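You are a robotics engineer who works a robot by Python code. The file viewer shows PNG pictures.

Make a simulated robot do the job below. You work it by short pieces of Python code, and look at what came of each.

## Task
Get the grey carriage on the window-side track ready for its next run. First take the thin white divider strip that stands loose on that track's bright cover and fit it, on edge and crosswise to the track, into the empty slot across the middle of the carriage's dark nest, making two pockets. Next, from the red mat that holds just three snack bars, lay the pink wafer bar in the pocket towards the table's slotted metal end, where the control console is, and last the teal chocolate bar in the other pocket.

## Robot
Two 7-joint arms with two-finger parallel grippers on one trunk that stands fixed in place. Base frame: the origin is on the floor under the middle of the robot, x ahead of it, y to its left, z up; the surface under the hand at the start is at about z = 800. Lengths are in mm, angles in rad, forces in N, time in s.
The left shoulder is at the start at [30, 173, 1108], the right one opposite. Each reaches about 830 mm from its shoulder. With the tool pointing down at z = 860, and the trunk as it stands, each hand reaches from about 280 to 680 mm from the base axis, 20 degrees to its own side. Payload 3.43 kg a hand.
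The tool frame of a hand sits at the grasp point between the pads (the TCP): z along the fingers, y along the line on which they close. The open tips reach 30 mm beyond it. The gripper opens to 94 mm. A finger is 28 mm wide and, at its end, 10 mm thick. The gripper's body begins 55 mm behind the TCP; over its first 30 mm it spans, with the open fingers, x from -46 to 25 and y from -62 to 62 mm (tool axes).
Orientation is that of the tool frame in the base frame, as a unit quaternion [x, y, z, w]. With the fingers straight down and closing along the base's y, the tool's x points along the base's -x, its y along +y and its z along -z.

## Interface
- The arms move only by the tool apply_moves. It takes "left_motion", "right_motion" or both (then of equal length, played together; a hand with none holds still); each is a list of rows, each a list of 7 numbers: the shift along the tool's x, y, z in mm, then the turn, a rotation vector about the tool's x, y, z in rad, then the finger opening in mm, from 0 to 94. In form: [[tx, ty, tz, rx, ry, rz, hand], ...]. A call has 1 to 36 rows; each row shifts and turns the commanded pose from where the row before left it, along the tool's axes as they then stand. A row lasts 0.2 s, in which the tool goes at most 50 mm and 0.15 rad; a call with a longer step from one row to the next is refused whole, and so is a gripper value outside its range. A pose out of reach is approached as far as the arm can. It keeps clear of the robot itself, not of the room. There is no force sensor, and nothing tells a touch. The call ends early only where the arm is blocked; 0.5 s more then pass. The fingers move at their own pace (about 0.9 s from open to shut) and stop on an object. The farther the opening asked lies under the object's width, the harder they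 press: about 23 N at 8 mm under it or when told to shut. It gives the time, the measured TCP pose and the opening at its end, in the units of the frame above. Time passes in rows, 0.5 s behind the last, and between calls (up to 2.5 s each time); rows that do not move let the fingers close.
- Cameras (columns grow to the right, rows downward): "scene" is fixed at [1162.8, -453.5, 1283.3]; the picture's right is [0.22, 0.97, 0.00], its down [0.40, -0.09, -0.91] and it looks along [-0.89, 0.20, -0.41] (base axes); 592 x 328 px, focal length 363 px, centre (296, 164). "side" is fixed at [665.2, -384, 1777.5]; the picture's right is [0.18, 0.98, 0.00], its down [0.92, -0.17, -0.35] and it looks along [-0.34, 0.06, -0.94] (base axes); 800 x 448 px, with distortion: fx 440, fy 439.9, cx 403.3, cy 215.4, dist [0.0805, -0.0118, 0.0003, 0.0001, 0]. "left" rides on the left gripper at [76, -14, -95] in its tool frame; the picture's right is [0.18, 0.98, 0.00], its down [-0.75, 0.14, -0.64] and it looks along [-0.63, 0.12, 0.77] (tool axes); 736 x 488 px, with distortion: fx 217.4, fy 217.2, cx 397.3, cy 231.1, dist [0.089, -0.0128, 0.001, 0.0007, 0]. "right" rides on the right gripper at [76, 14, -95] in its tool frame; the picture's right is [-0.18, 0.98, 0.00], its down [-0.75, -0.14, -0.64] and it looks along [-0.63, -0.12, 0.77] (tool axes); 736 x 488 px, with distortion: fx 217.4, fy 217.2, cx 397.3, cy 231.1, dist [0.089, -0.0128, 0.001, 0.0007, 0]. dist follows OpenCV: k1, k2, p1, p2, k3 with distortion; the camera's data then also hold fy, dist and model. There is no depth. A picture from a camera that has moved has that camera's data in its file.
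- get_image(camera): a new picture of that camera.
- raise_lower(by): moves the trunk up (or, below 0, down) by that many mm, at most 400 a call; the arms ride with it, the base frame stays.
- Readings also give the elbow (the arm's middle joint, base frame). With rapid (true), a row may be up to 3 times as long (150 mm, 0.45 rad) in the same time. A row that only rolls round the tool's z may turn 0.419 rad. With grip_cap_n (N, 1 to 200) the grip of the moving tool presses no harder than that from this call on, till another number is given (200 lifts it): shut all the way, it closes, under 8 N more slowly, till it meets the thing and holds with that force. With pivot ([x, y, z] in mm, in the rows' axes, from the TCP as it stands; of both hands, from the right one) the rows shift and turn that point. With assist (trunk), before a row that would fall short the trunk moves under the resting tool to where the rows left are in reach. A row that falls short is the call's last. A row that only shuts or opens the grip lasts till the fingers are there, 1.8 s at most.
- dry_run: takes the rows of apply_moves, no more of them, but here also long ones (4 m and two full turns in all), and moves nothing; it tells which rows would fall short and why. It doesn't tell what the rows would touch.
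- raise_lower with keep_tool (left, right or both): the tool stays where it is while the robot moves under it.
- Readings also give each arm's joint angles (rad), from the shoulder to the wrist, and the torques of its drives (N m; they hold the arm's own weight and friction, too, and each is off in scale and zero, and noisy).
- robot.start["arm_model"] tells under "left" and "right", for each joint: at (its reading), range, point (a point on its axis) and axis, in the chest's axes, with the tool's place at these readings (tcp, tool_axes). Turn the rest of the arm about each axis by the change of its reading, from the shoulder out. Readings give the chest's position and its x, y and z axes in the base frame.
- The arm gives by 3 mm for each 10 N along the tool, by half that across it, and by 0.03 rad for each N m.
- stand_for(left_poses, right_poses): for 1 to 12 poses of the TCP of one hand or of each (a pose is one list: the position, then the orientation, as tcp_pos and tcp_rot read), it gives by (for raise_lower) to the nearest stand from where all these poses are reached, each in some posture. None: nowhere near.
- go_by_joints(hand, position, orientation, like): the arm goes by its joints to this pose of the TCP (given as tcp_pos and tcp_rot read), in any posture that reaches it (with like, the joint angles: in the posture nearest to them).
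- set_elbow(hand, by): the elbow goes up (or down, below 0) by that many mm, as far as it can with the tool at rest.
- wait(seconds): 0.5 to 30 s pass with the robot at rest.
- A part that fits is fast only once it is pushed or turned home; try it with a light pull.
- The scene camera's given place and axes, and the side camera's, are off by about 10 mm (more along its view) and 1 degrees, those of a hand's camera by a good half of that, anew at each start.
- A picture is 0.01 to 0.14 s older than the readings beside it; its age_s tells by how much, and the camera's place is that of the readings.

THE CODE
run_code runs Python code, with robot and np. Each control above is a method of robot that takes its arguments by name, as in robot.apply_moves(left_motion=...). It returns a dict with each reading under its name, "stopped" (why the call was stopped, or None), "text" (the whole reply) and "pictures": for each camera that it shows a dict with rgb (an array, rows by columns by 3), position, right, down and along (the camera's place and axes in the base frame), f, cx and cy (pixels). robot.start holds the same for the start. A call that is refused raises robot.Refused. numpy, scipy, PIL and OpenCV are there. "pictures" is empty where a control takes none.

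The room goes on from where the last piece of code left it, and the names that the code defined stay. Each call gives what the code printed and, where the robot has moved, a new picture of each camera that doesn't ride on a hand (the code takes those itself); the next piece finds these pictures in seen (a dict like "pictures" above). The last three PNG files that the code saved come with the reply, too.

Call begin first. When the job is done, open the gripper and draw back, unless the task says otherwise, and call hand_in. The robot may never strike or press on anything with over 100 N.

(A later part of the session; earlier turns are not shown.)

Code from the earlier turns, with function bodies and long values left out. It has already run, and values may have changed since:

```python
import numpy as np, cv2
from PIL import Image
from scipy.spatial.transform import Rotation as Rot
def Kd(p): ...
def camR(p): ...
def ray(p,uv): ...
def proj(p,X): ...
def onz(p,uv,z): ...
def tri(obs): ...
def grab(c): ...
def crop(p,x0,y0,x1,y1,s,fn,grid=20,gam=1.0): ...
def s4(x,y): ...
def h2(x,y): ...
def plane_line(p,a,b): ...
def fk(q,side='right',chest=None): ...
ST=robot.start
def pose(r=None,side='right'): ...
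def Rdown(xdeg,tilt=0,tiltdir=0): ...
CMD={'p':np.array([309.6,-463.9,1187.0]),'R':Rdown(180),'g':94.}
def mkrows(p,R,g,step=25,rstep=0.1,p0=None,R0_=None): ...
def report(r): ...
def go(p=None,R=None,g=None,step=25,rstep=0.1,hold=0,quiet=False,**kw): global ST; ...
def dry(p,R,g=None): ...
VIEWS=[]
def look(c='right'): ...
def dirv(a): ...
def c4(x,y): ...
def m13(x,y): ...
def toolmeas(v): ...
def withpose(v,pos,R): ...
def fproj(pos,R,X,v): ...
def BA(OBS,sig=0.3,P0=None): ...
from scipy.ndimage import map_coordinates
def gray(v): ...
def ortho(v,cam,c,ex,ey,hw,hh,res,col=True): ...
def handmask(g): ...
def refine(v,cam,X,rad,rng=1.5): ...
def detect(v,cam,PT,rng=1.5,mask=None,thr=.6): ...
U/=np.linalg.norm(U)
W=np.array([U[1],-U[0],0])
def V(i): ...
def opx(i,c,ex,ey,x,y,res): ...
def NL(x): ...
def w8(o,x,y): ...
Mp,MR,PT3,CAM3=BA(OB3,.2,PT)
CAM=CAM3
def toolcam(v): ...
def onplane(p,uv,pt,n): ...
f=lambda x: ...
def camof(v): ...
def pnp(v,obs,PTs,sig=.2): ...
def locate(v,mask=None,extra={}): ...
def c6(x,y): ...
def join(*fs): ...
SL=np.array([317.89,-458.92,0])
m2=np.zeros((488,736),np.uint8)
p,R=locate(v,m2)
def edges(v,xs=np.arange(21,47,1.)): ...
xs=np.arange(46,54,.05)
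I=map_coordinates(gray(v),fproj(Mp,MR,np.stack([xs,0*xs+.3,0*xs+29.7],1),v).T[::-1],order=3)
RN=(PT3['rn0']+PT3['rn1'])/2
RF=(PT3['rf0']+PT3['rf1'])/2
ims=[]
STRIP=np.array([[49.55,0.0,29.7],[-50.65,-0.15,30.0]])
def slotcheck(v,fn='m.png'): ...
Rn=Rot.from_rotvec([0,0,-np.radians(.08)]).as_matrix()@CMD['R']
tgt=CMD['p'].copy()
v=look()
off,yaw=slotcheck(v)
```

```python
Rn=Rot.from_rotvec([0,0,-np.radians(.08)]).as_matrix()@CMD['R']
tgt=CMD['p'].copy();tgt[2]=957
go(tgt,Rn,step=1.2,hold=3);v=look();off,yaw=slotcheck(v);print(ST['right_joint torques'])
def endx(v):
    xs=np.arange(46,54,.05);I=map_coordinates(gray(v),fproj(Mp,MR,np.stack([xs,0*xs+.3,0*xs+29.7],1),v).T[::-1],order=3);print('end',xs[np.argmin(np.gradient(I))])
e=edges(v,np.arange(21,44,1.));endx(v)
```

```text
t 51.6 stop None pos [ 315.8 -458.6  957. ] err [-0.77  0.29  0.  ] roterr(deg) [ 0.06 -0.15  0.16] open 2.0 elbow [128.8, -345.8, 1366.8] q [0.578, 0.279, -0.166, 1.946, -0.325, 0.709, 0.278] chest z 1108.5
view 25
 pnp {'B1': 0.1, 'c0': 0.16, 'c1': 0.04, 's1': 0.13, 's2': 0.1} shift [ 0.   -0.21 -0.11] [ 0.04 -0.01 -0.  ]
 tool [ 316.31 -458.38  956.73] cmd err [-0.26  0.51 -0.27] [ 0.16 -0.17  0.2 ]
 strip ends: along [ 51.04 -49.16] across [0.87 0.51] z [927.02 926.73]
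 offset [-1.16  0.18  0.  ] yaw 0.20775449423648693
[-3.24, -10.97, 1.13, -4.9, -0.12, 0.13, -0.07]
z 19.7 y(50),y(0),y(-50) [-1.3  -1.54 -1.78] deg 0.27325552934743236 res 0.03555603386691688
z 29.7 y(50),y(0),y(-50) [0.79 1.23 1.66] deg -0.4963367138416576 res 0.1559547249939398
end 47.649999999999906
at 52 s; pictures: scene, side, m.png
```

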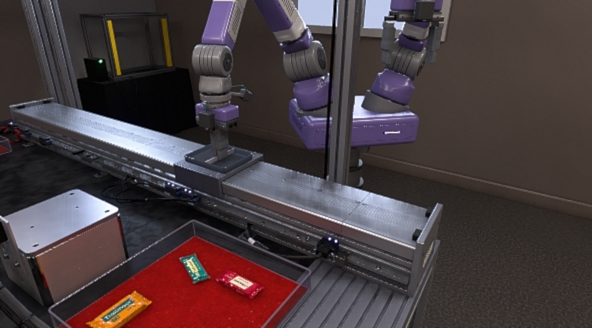

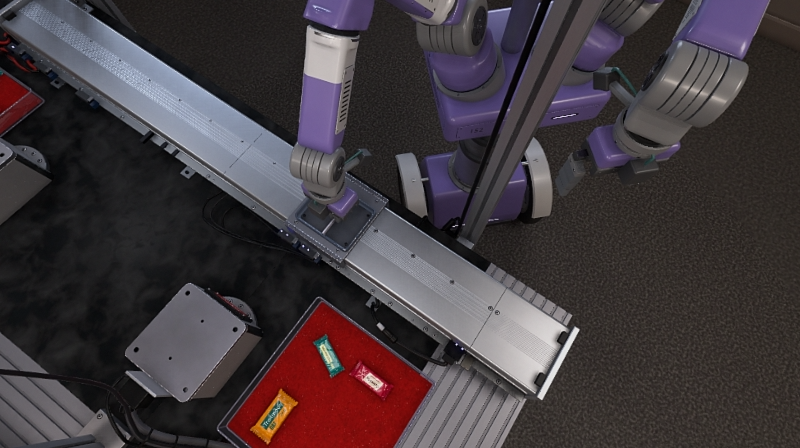

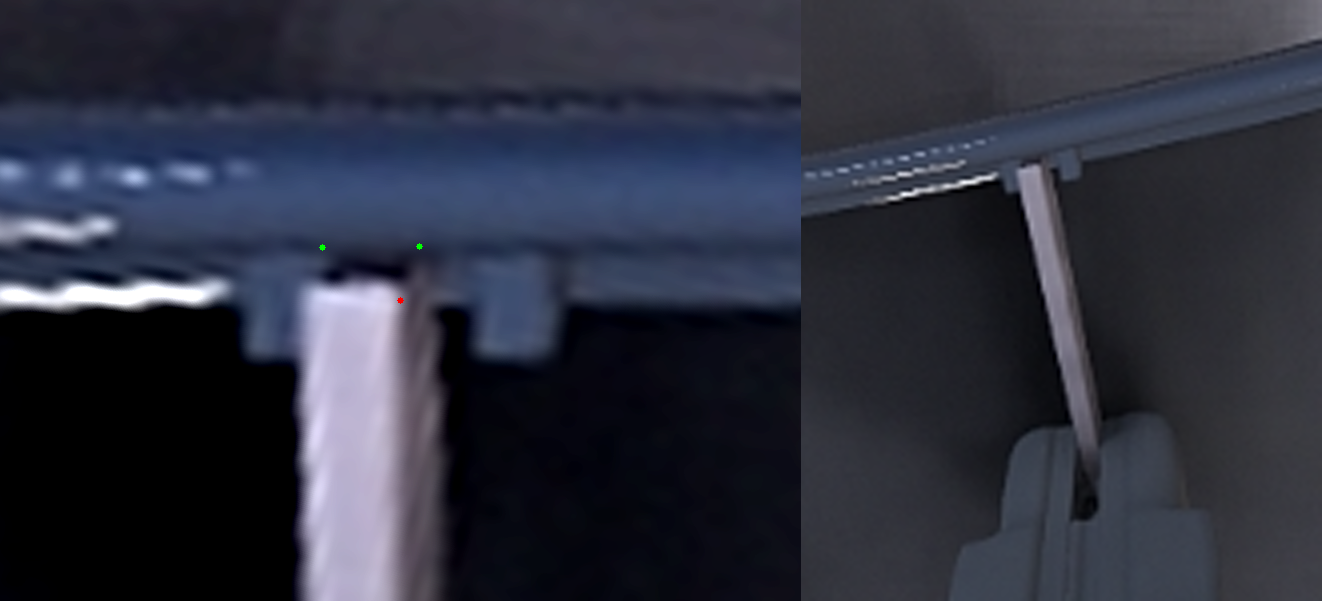

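```python
tgt=CMD['p']+[.4,0,0];tgt[2]=952.5
go(tgt,step=1,hold=3);v=look();off,yaw=slotcheck(v,'a.png');print(ST['right_joint torques'])
def topend(v):
    xs=np.arange(46,54,.05);I=map_coordinates(gray(v),fproj(Mp,MR,np.stack([xs,0*xs,0*xs+19.7],1),v).T[::-1],order=3);print('topend',xs[np.argmin(np.gradient(I))])
for i in (21,22,24,25,26): topend(VIEWS[i])
```

```text
t 53.3 stop None pos [ 318.8 -459.6  953.7] err [ 1.83 -0.71  1.2 ] roterr(deg) [0.   0.   0.06] open 2.0 elbow [130.3, -348.3, 1366.0] q [0.613, 0.288, -0.119, 1.944, -0.354, 0.705, 0.309] chest z 1108.7
view 26
 pnp {'B1': 0.02, 'c0': 0.21, 'c1': 0.04, 's1': 0.13} shift [-0.42  0.14 -0.08] [0.06 0.   0.01]
 tool [ 318.11 -458.07  953.57] cmd err [1.14 0.83 1.07] [ 0.02 -0.03  0.11]
 strip ends: along [ 50.  -50.2] across [-0.59 -0.8 ] z [923.86 923.58]
 offset [ 0.56  0.42 -0.  ] yaw 0.1173367974065002
[-4.44, -9.9, 2.34, -3.87, 0.47, 0.18, -0.06]
topend 49.39999999999981
topend 51.04999999999971
topend 51.04999999999971
topend 49.4999999999998
topend 49.39999999999981
at 53 s; pictures: scene, side, a.png
```

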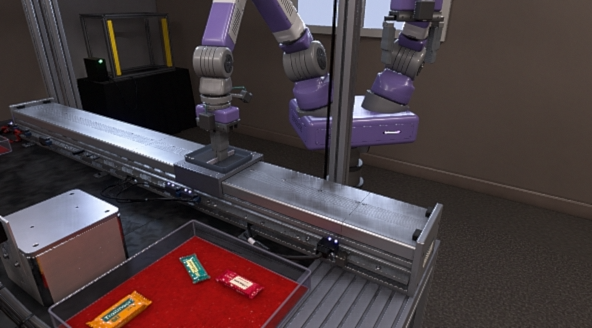

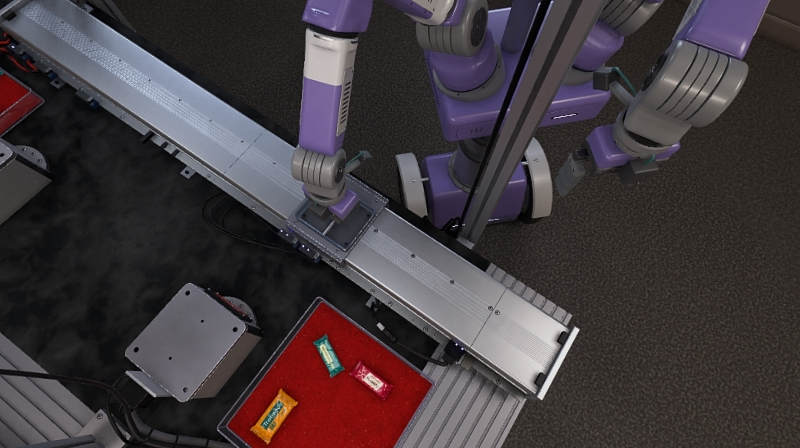

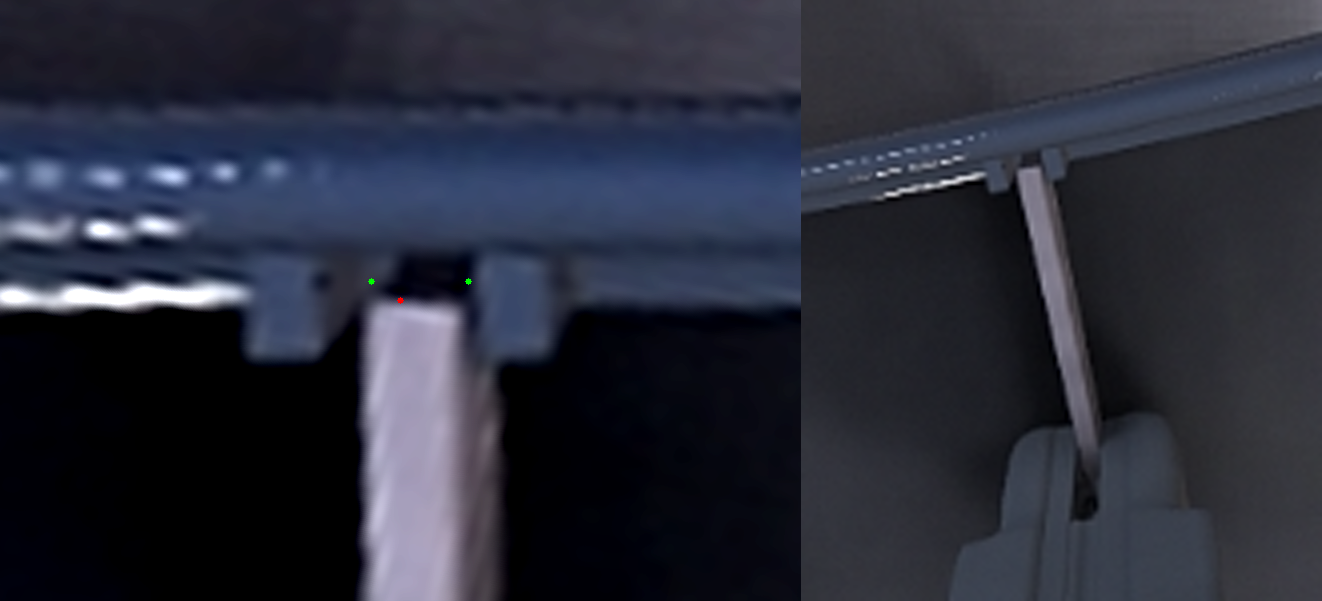

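```python
tgt=CMD['p']+[-.1,-.1,0];tgt[2]=950.3
go(tgt,step=.8,hold=3);v=look();off,yaw=slotcheck(v,'a.png');print(ST['right_joint torques']);topend(v)
```

```text
t 54.6 stop None pos [ 318.9 -459.5  953.6] err [ 2.03 -0.51  3.3 ] roterr(deg) [0.   0.   0.06] open 2.0 elbow [127.2, -343.9, 1362.6] q [0.614, 0.29, -0.119, 1.943, -0.353, 0.705, 0.305] chest z 1108.7
view 27
 pnp {'B1': 0.1, 'c0': 0.35, 'c1': 0.09, 's1': 0.18} shift [-0.31  0.06  0.25] [ 0.13 -0.01  0.04]
 tool [ 318.14 -457.97  953.61] cmd err [1.27 1.02 3.31] [ 0.1  -0.06  0.15]
 strip ends: along [ 50.07 -50.13] across [-0.69 -0.96] z [923.93 923.59]
 offset [ 0.61  0.56 -0.  ] yaw 0.1550031382946355
[-3.32, -8.44, 1.64, -3.56, 0.24, -0.01, -0.08]
topend 49.39999999999981
at 55 s; pictures: scene, side, a.png
```

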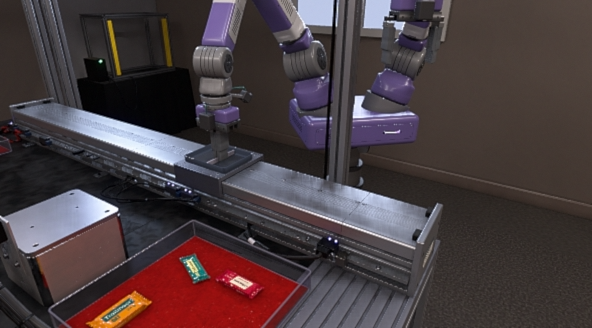

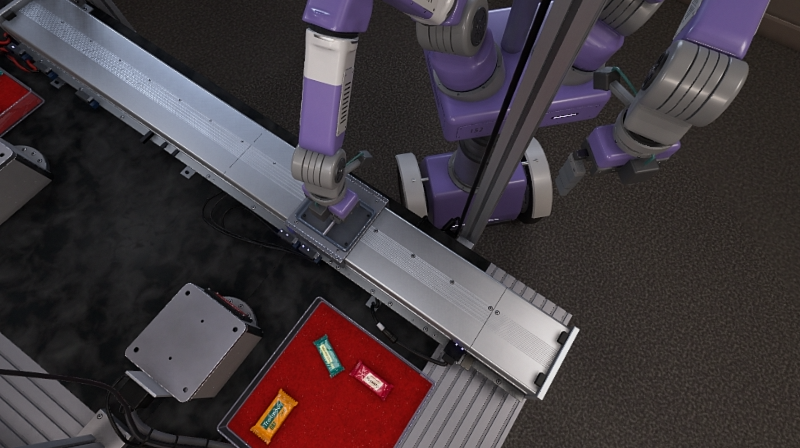

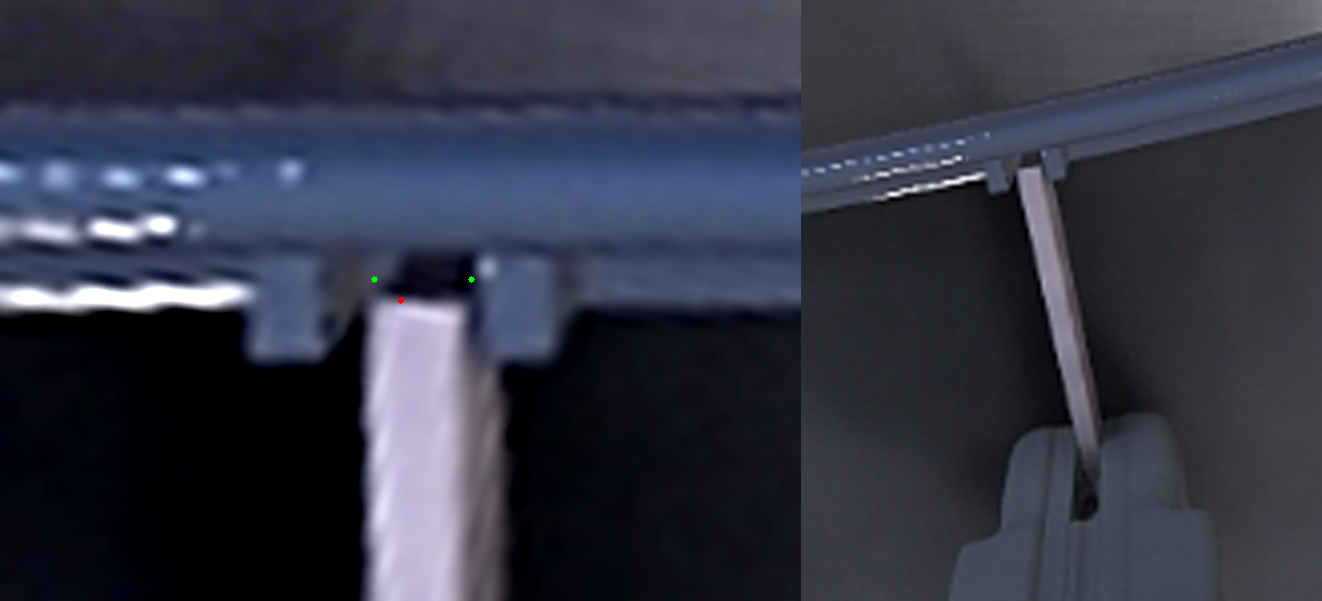

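```python
tgt=CMD['p']+[-.2,-.2,0];tgt[2]=953
go(tgt,step=1,hold=1,quiet=True)
go(g=14,hold=4);v=look();off,yaw=slotcheck(v,'a.png');print(ST['right_joint torques']);topend(v)
go(CMD['p']+[0,0,30],g=14,step=6,quiet=True);go(g=60,hold=2);v=look();locate(v)
crop(v,280,60,500,280,6,'b.png',gam=.8)
```

```text
t 57.1 stop None pos [ 318.4 -457.6  952.7] err [ 1.73  1.59 -0.3 ] roterr(deg) [-0.19 -0.17  0.16] open 14.0 elbow [129.9, -348.5, 1362.6] q [0.616, 0.288, -0.119, 1.95, -0.353, 0.7, 0.305] chest z 1108.7
view 28
 pnp {'B1': 0.11, 'c0': 0.48, 'c1': 0.1, 's1': 0.16, 's2': 0.11} shift [-0.01 -0.5  -0.01] [ 0.15 -0.03  0.05]
 tool [ 317.55 -457.49  952.72] cmd err [ 0.88  1.7  -0.28] [ 0.09 -0.15  0.21]
 strip ends: along [ 50.78 -49.42] across [-0.59 -0.97] z [922.98 922.76]
 offset [0.08 1.03 0.  ] yaw 0.21692472582441807
[-3.41, -11.02, 1.6, -5.09, 0.08, 0.16, -0.05]
topend 49.249999999999815
t 59.9 stop None pos [ 316.8 -458.9  982.5] err [ 0.13  0.29 -0.5 ] roterr(deg) [-0.19 -0.17  0.16] open 60.2 elbow [116.9, -338.8, 1372.6] q [0.602, 0.227, -0.112, 1.925, -0.337, 0.785, 0.29] chest z 1108.7
view 29
 pnp {'B1': 0.17, 'c0': 0.42, 'c1': 0.19, 'c2': 0.05, 's1': 0.13, 's2': 0.12} shift [-0.2  -0.21  0.55] [0.09 0.   0.03]
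 tool [ 316.87 -458.97  983.16] cmd err [0.2  0.22 0.16] [-0.01 -0.14  0.18]
at 60 s; pictures: scene, side, a.png, b.png
```

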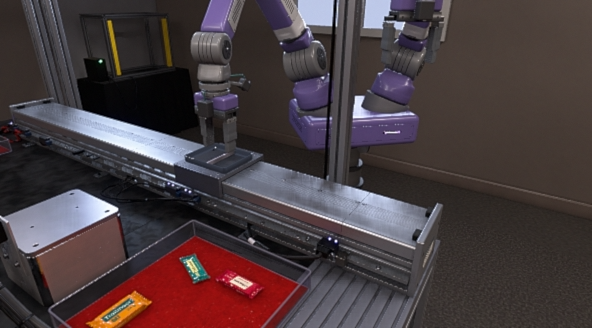

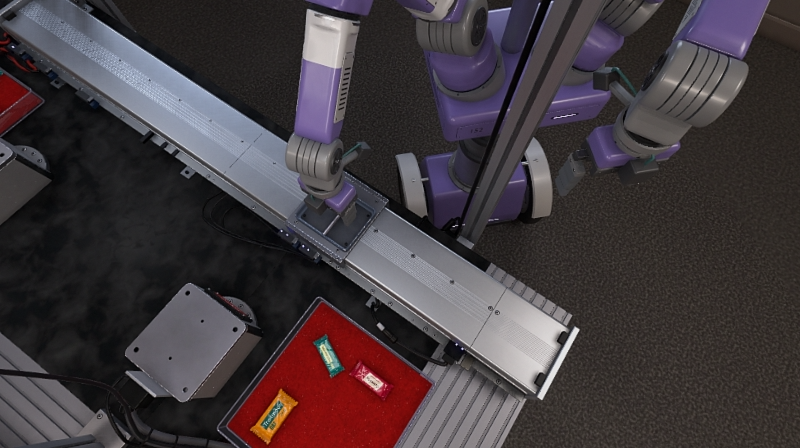

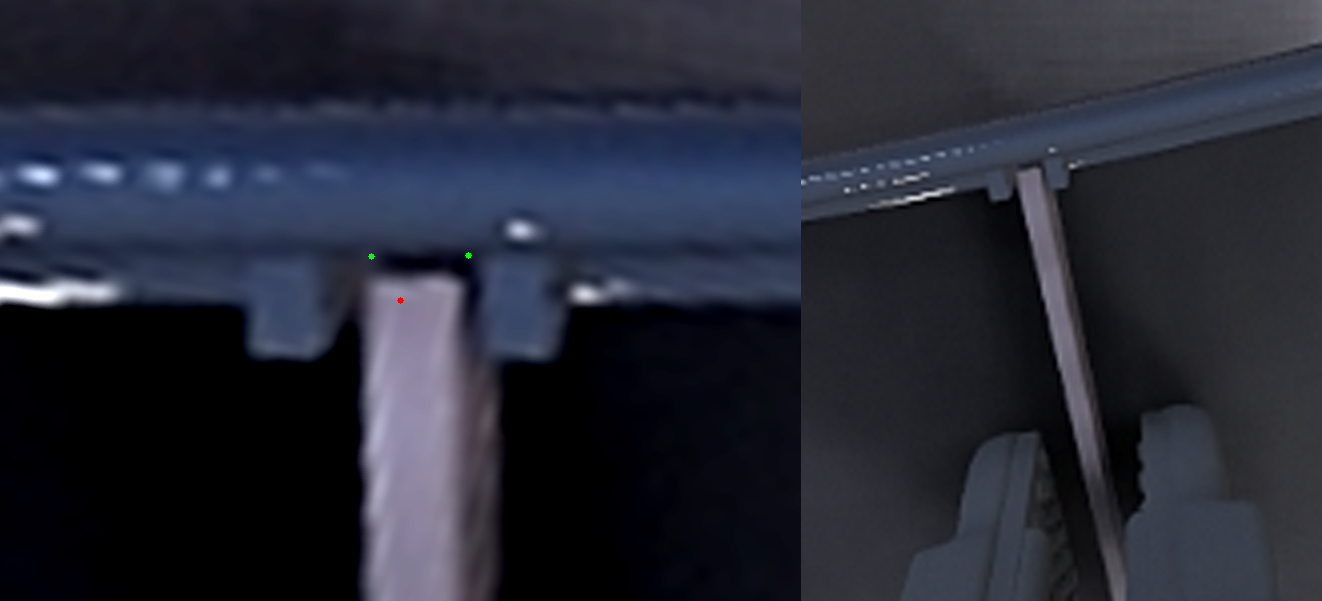

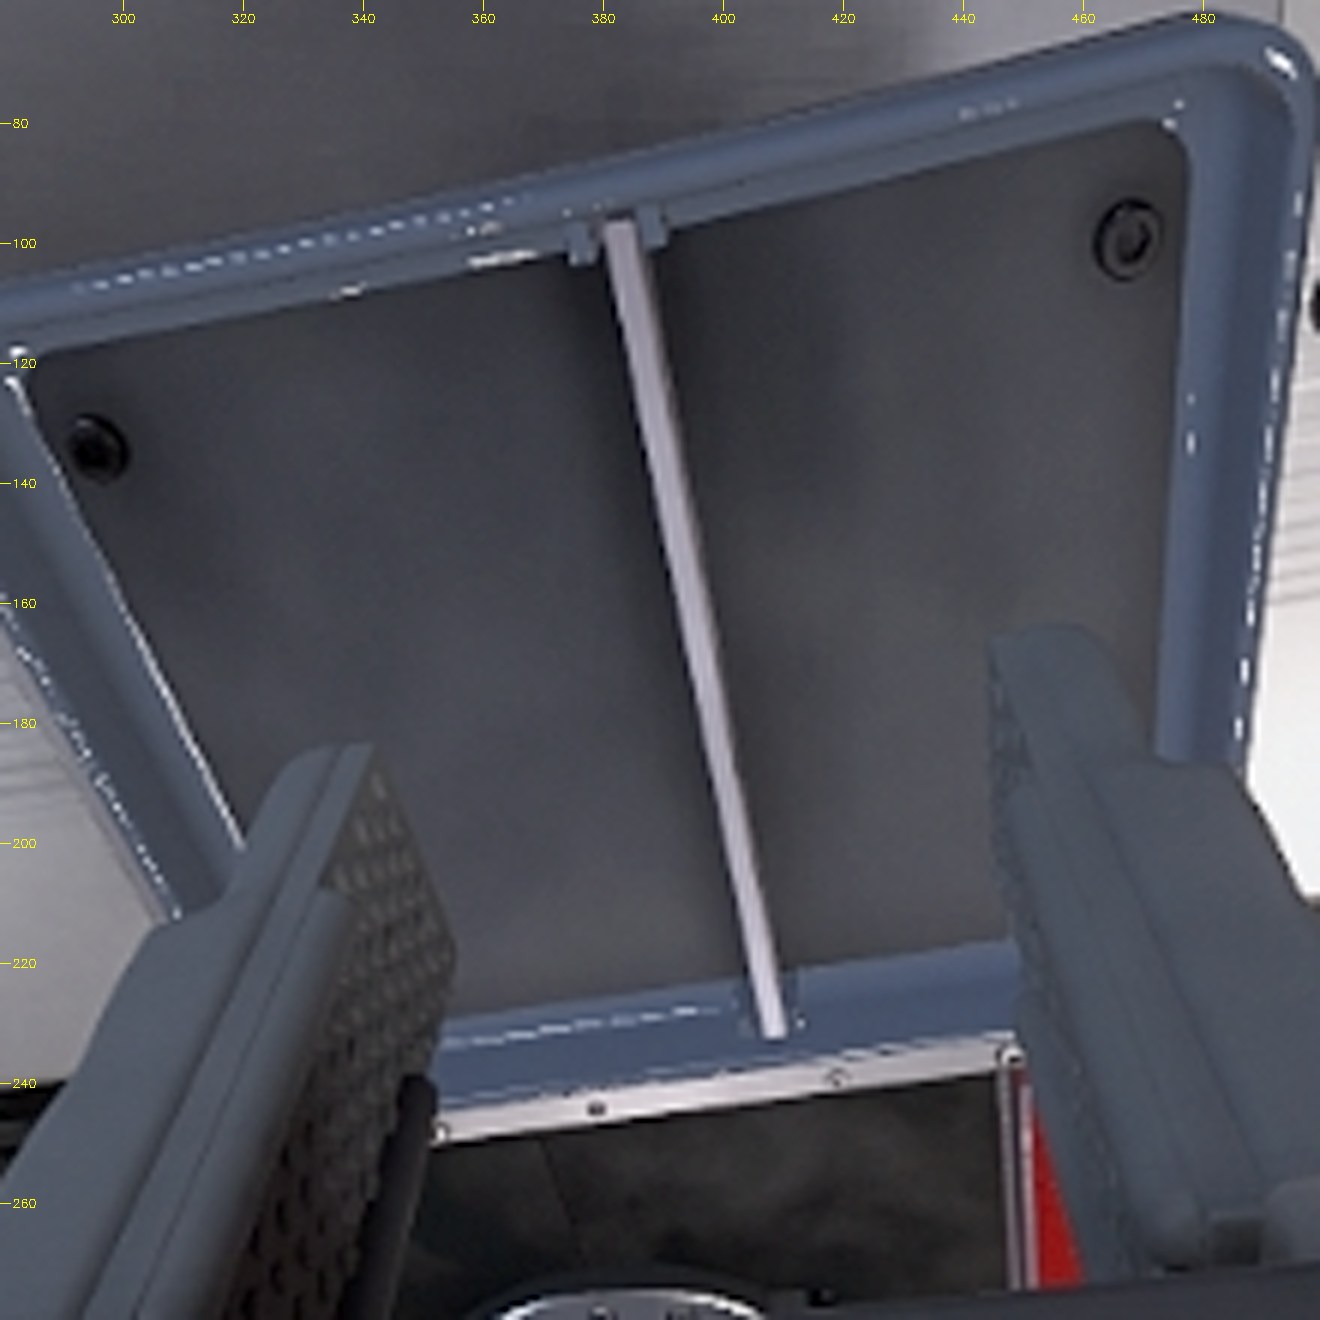

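```python
go(CMD['p']+[0,0,17],g=94,quiet=True)
go(SL+dirv(44)*15+[0,0,995],Rdown(44,25,224),hold=3);va=look();locate(va)
go(SL+[0,0,1000],Rdown(134),quiet=True)
go(SL+dirv(224)*15+[0,0,995],Rdown(224,25,44),hold=3);vb=look();locate(vb)
crop(va,200,0,600,200,4,'a.png',gam=.7);crop(vb,200,0,600,200,4,'b.png',gam=.7)
```

```text
t 64.8 stop None pos [ 330.7 -447.7  996.3] err [2.02 0.8  1.3 ] roterr(deg) [-0.11  0.24 -0.09] open 93.8 elbow [176.0, -305.5, 1369.5] q [0.148, 0.374, -0.374, 1.855, -0.698, 1.049, 2.332] chest z 1108.7
view 30
 pnp {'B1': 0.5, 'B2': 0.14, 's4': 0.01, 's5': 0.14} shift [-1.24  0.16 -0.03] [ 0.08 -0.03  0.03]
 tool [ 329.98 -447.41  995.5 ] cmd err [1.3  1.09 0.5 ] [-0.02  0.26 -0.07]
t 72.7 stop None pos [ 308.6 -469.4  995.8] err [ 1.5  -0.06  0.8 ] roterr(deg) [-0.21  0.26 -0.11] open 93.8 elbow [87.4, -356.4, 1370.0] q [1.021, 0.208, 0.072, 1.885, 0.279, 0.855, -1.936] chest z 1108.7
view 31
 pnp {'c1': 0.4, 'c2': 0.44, 's4': 0.08} shift [0.04 0.69 0.63] [ 0.01  0.04 -0.02]
 tool [ 308.05 -467.91  996.02] cmd err [0.95 1.43 1.02] [-0.21  0.27 -0.18]
at 73 s; pictures: scene, side, a.png, b.png
```

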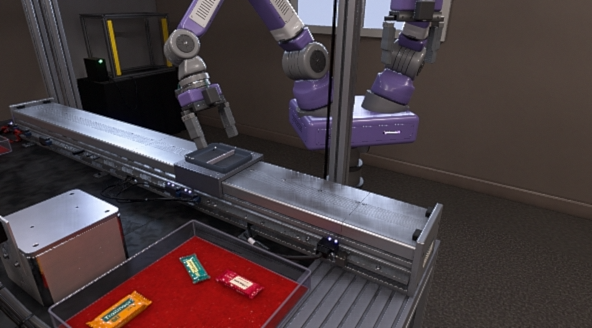

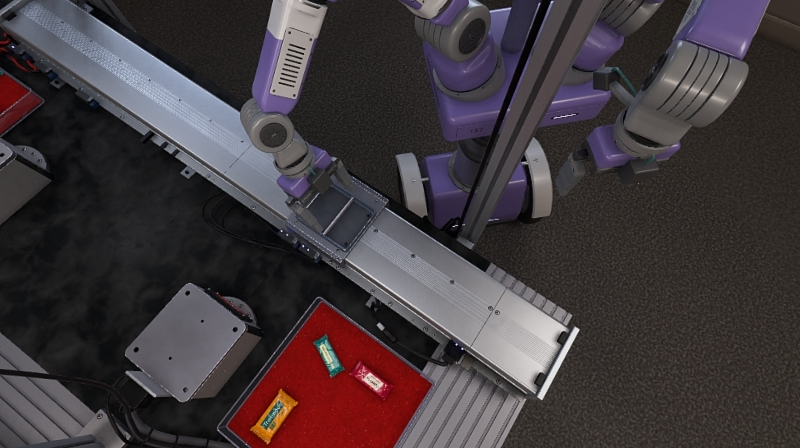

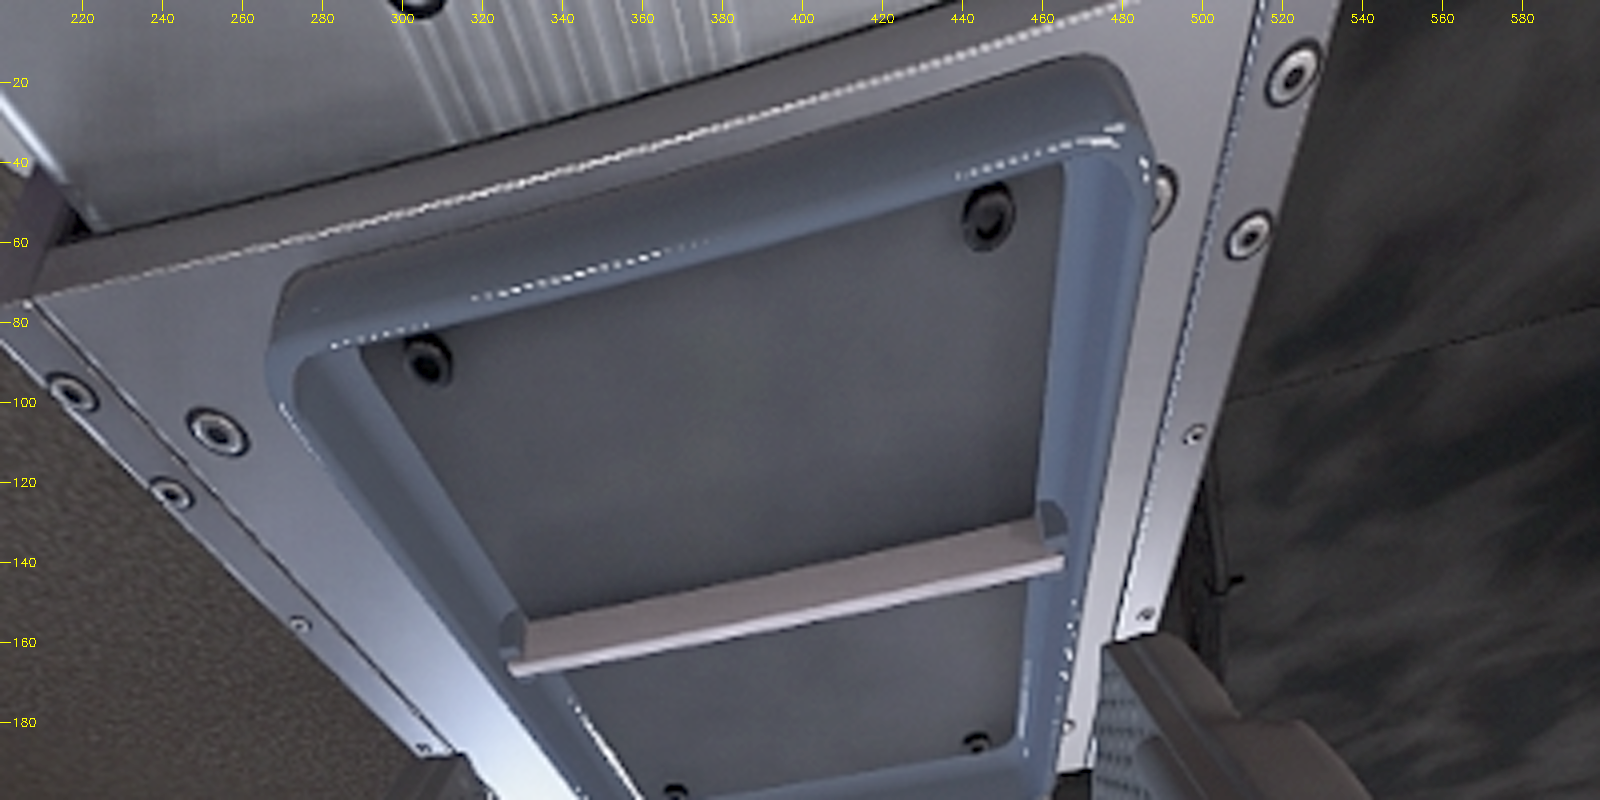

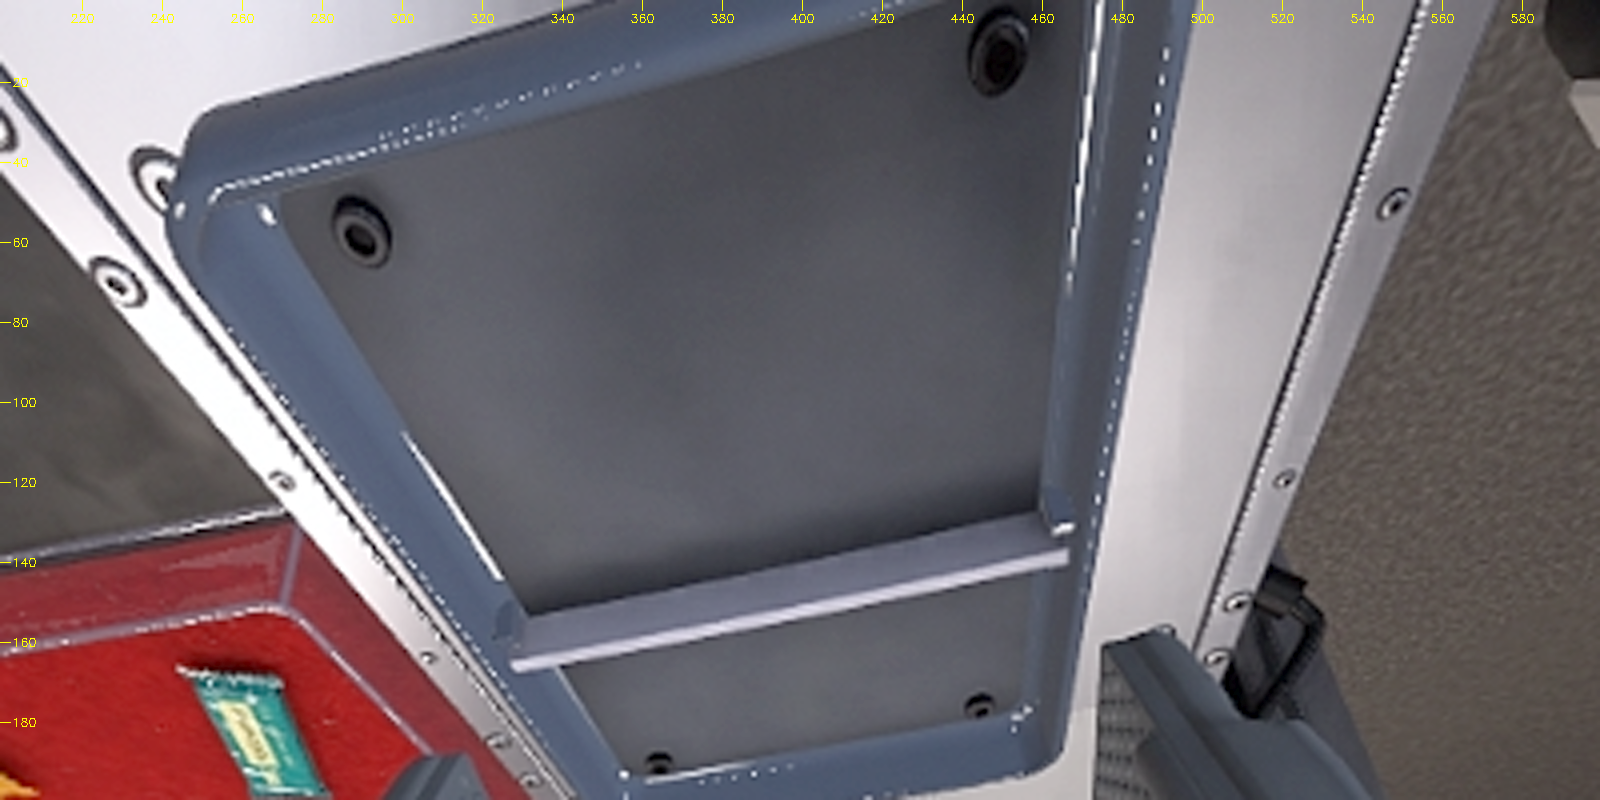

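```python
dW=RF-RN;dW[2]=0;dW/=np.linalg.norm(dW);dU=np.array([-dW[1],dW[0],0]);SLC=(RN+RF)/2
rows=[]
for vv in (va,vb):
    print((vv['cam'][0]-SLC)@dU,(vv['cam'][0]-SLC)@dW,vv['cam'][0][2])
    row=[]
    for c in (RN,SLC,RF):
        c=c.copy();c[2]=931.2
        im=ortho(vv,vv['cam'],c,dU,dW,13,10,.05);im=np.clip((im.astype(float)-30)*1.6,0,255).astype(np.uint8)
        for k in range(-13,14): cv2.line(im,(260+k*20,0),(260+k*20,12 if k%5 else 25),(255,255,0),1)
        cv2.circle(im,(260,200),2,(255,0,0),-1);row.append(im)
    rows.append(np.hstack(row))
Image.fromarray(np.vstack(rows)).save('m.png')
```

```text
120.15026719710414 16.447260002036582 1049.2748587356482
-116.2332929223845 -16.667882984993835 1050.826074177011
at 73 s; pictures: m.png
```

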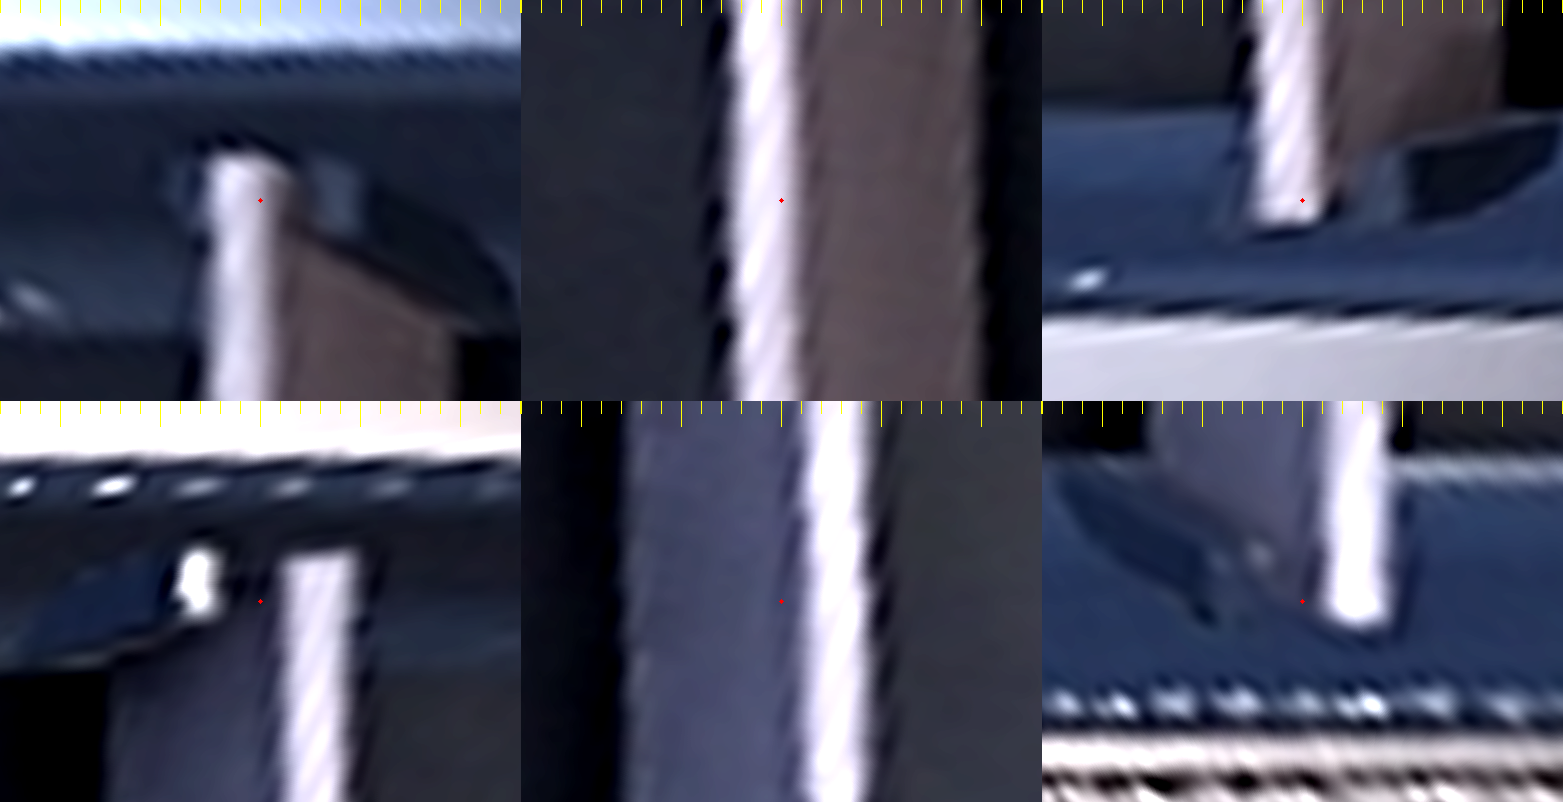

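```python
PC=SLC+dU*.5;PC[2]=0
go(PC+[0,0,985],Rdown(224.82),g=40,hold=2,quiet=True)
go(PC+[0,0,965],step=5,hold=2);v=look();print(ST['right_joint torques'])
for z in (961,958,955.5):
    go(PC+[0,0,z],step=1.2,hold=2);v=look();print(ST['right_joint torques'],toolmeas(v)[0])
crop(v,250,20,550,260,5,'a.png',gam=.7)
go(PC+[0,0,985],step=5,hold=1)
```

```text
t 75.5 stop None pos [ 319.7 -457.4  966.9] err [1.45 1.17 1.9 ] roterr(deg) [-0.19  0.17 -0.15] open 39.9 elbow [119.8, -349.2, 1364.1] q [0.73, 0.262, 0.031, 1.934, -0.41, 0.754, -1.203] chest z 1108.4
view 32
[-3.64, -11.65, 1.92, -5.14, 0.08, 0.18, -0.04]
t 76.8 stop None pos [ 318.8 -458.7  962.6] err [ 0.55 -0.13  1.6 ] roterr(deg) [-0.26  0.02 -0.41] open 40.0 elbow [118.5, -349.7, 1363.2] q [0.731, 0.269, 0.028, 1.937, -0.412, 0.744, -1.204] chest z 1108.5
view 33
[-3.7, -10.01, 1.59, -4.35, 0.08, 0.23, 0.01] [ 318.7  -458.28  962.81]
t 77.9 stop None pos [ 318.8 -458.7  962.5] err [ 0.55 -0.13  4.5 ] roterr(deg) [-0.26  0.02 -0.41] open 40.0 elbow [120.8, -348.9, 1365.3] q [0.731, 0.271, 0.028, 1.936, -0.412, 0.744, -1.204] chest z 1108.4
view 34
[-2.95, -8.63, 1.52, -3.97, 0.08, 0.01, -0.06] [ 318.69 -458.14  962.51]
t 79.0 stop None pos [ 319.  -458.5  962.3] err [0.75 0.07 6.8 ] roterr(deg) [-0.41  0.08 -0.41] open 40.0 elbow [122.7, -351.0, 1360.9] q [0.73, 0.272, 0.028, 1.936, -0.415, 0.744, -1.199] chest z 1108.3
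view 35
[-3.23, -6.0, 1.63, -2.13, 0.38, -0.08, -0.01] [ 318.03 -457.77  961.92]
t 80.6 stop None pos [ 320.  -458.1  984.2] err [ 1.75  0.47 -0.8 ] roterr(deg) [-0.26  0.02 -0.41] open 39.6 elbow [111.6, -341.6, 1369.4] q [0.721, 0.225, 0.038, 1.923, -0.394, 0.803, -1.215] chest z 1107.8
at 81 s; pictures: scene, side, a.png
```

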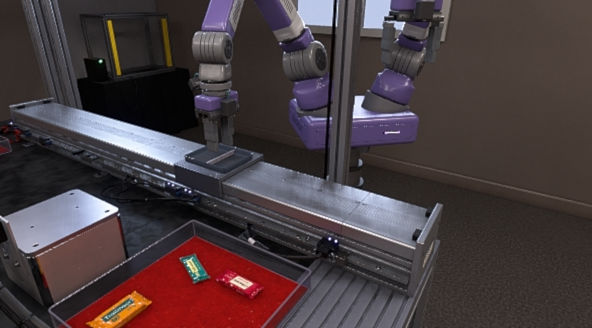

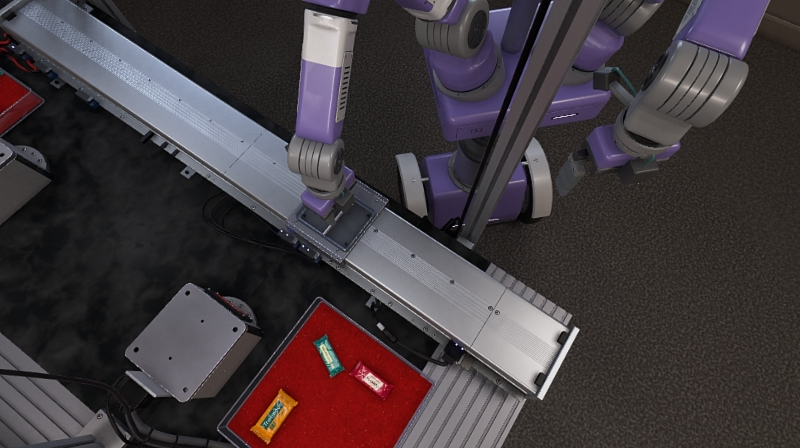

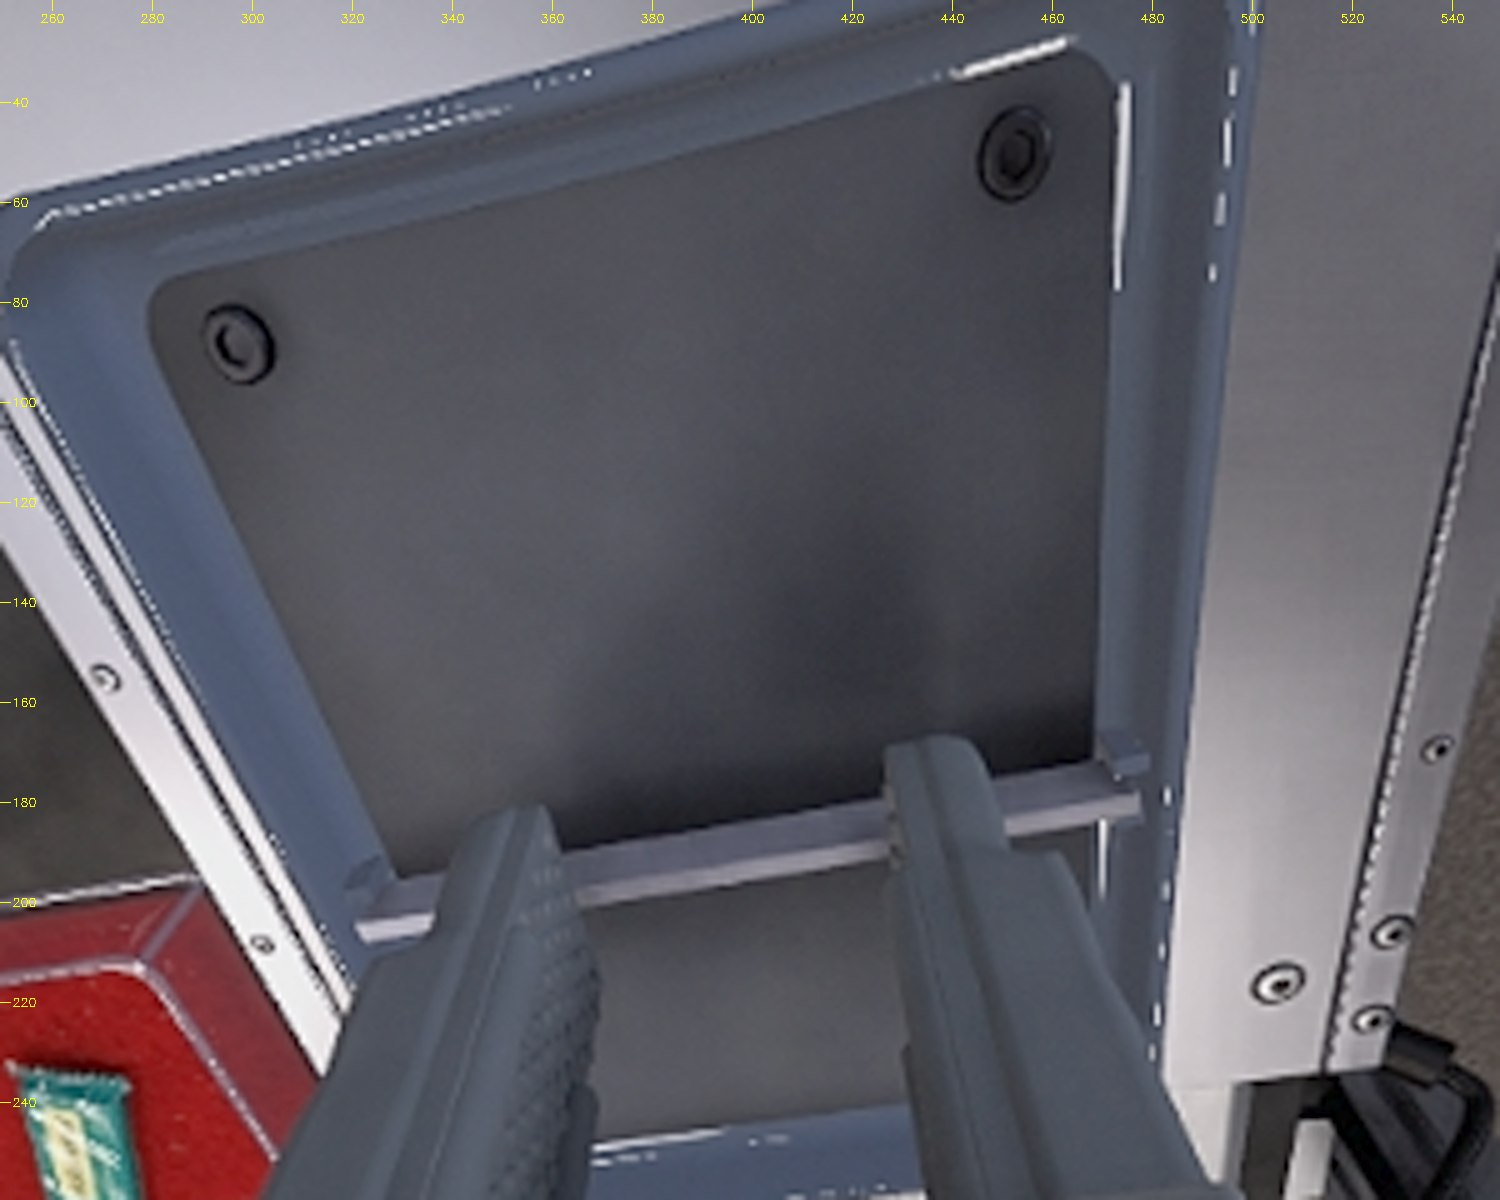

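```python
go(CMD['p']+[0,0,25],g=94,quiet=True)
go([520,-480,1000],Rdown(170),hold=2);v36=look()
dry([590,-485,930],Rdown(155,15,-25))
crop(v36,200,60,600,300,4,'a.png')
```

```text
t 84.6 stop None pos [ 520.4 -480.9 1000.1] err [ 0.4 -0.9  0.1] roterr(deg) [ 0.01  0.11 -0.21] open 94.1 elbow [258.4, -349.0, 1259.7] q [0.445, 0.792, -0.073, 0.916, -0.269, 1.276, -0.257] chest z 1107.8
view 36
every row is in reach
at 85 s; pictures: scene, side, a.png
```

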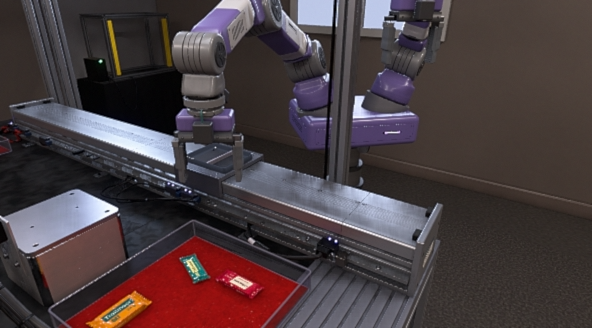

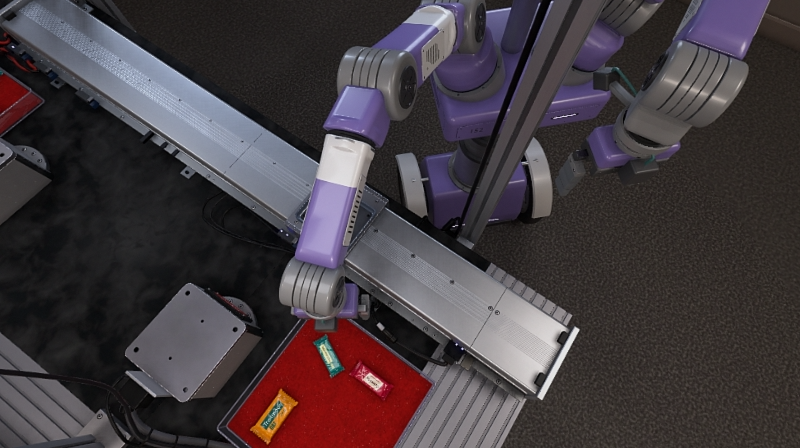

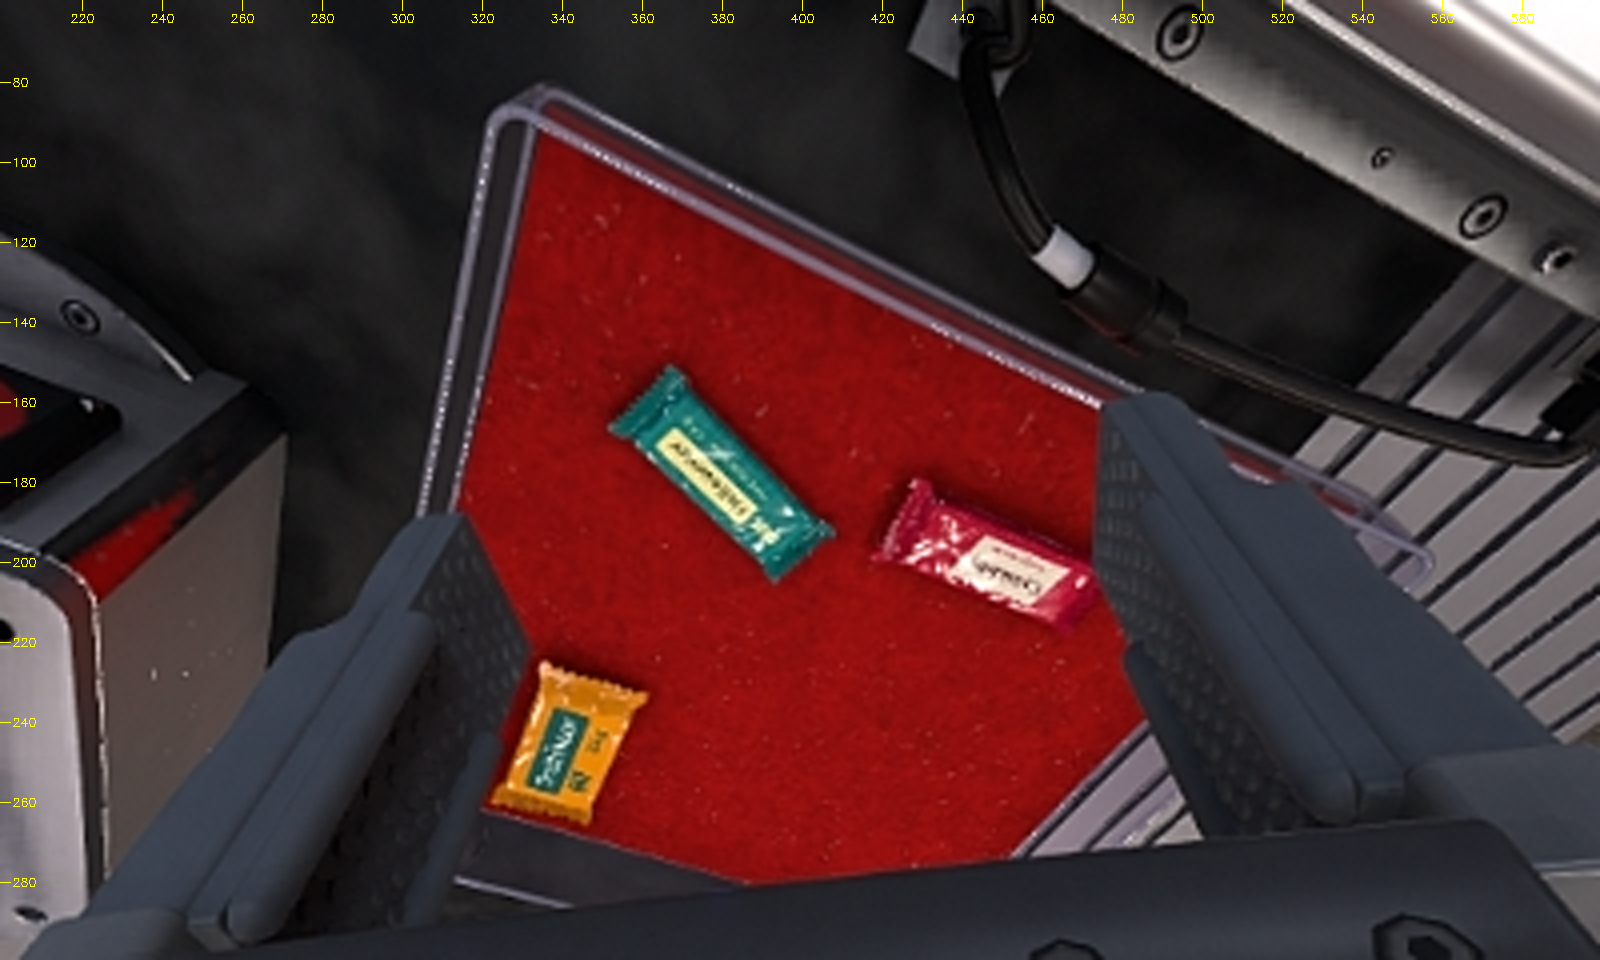

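```python
go([590,-490,940],Rdown(175,15,-25),hold=2);v37=look()
go([620,-465,930],Rdown(215,22,0),hold=2);v38=look()
go([610,-470,930],Rdown(130,20,-25),hold=2);v39=look()
for vv in (v36,v37,v38,v39): vv['cam']=camof(vv)
crop(v37,200,0,600,300,4,'a.png');crop(v38,200,0,600,300,4,'b.png');crop(v39,200,0,600,300,4,'c.png')
```

```text
t 85.9 stop None pos [ 592.5 -491.5  941.8] err [ 2.5 -1.5  1.8] roterr(deg) [ 0.04  0.17 -0.32] open 94.1 elbow [281.6, -345.1, 1216.0] q [0.457, 0.942, -0.054, 0.85, -0.297, 0.937, -0.305] chest z 1107.8
view 37
t 87.9 stop None pos [ 621.4 -465.3  929.2] err [ 1.4 -0.3 -0.8] roterr(deg) [-0.44 -0.02  0.01] open 94.1 elbow [275.7, -360.0, 1202.3] q [0.553, 0.97, 0.173, 0.874, -0.349, 0.819, -0.995] chest z 1107.8
view 38
t 91.6 stop None pos [ 610.2 -471.1  929.7] err [ 0.2 -1.1 -0.3] roterr(deg) [-0.18  0.16 -0.67] open 94.1 elbow [292.1, -320.3, 1226.7] q [0.319, 0.946, -0.278, 0.958, -0.115, 0.747, 0.464] chest z 1107.8
view 39
at 92 s; pictures: scene, side, a.png, b.png, c.png
```

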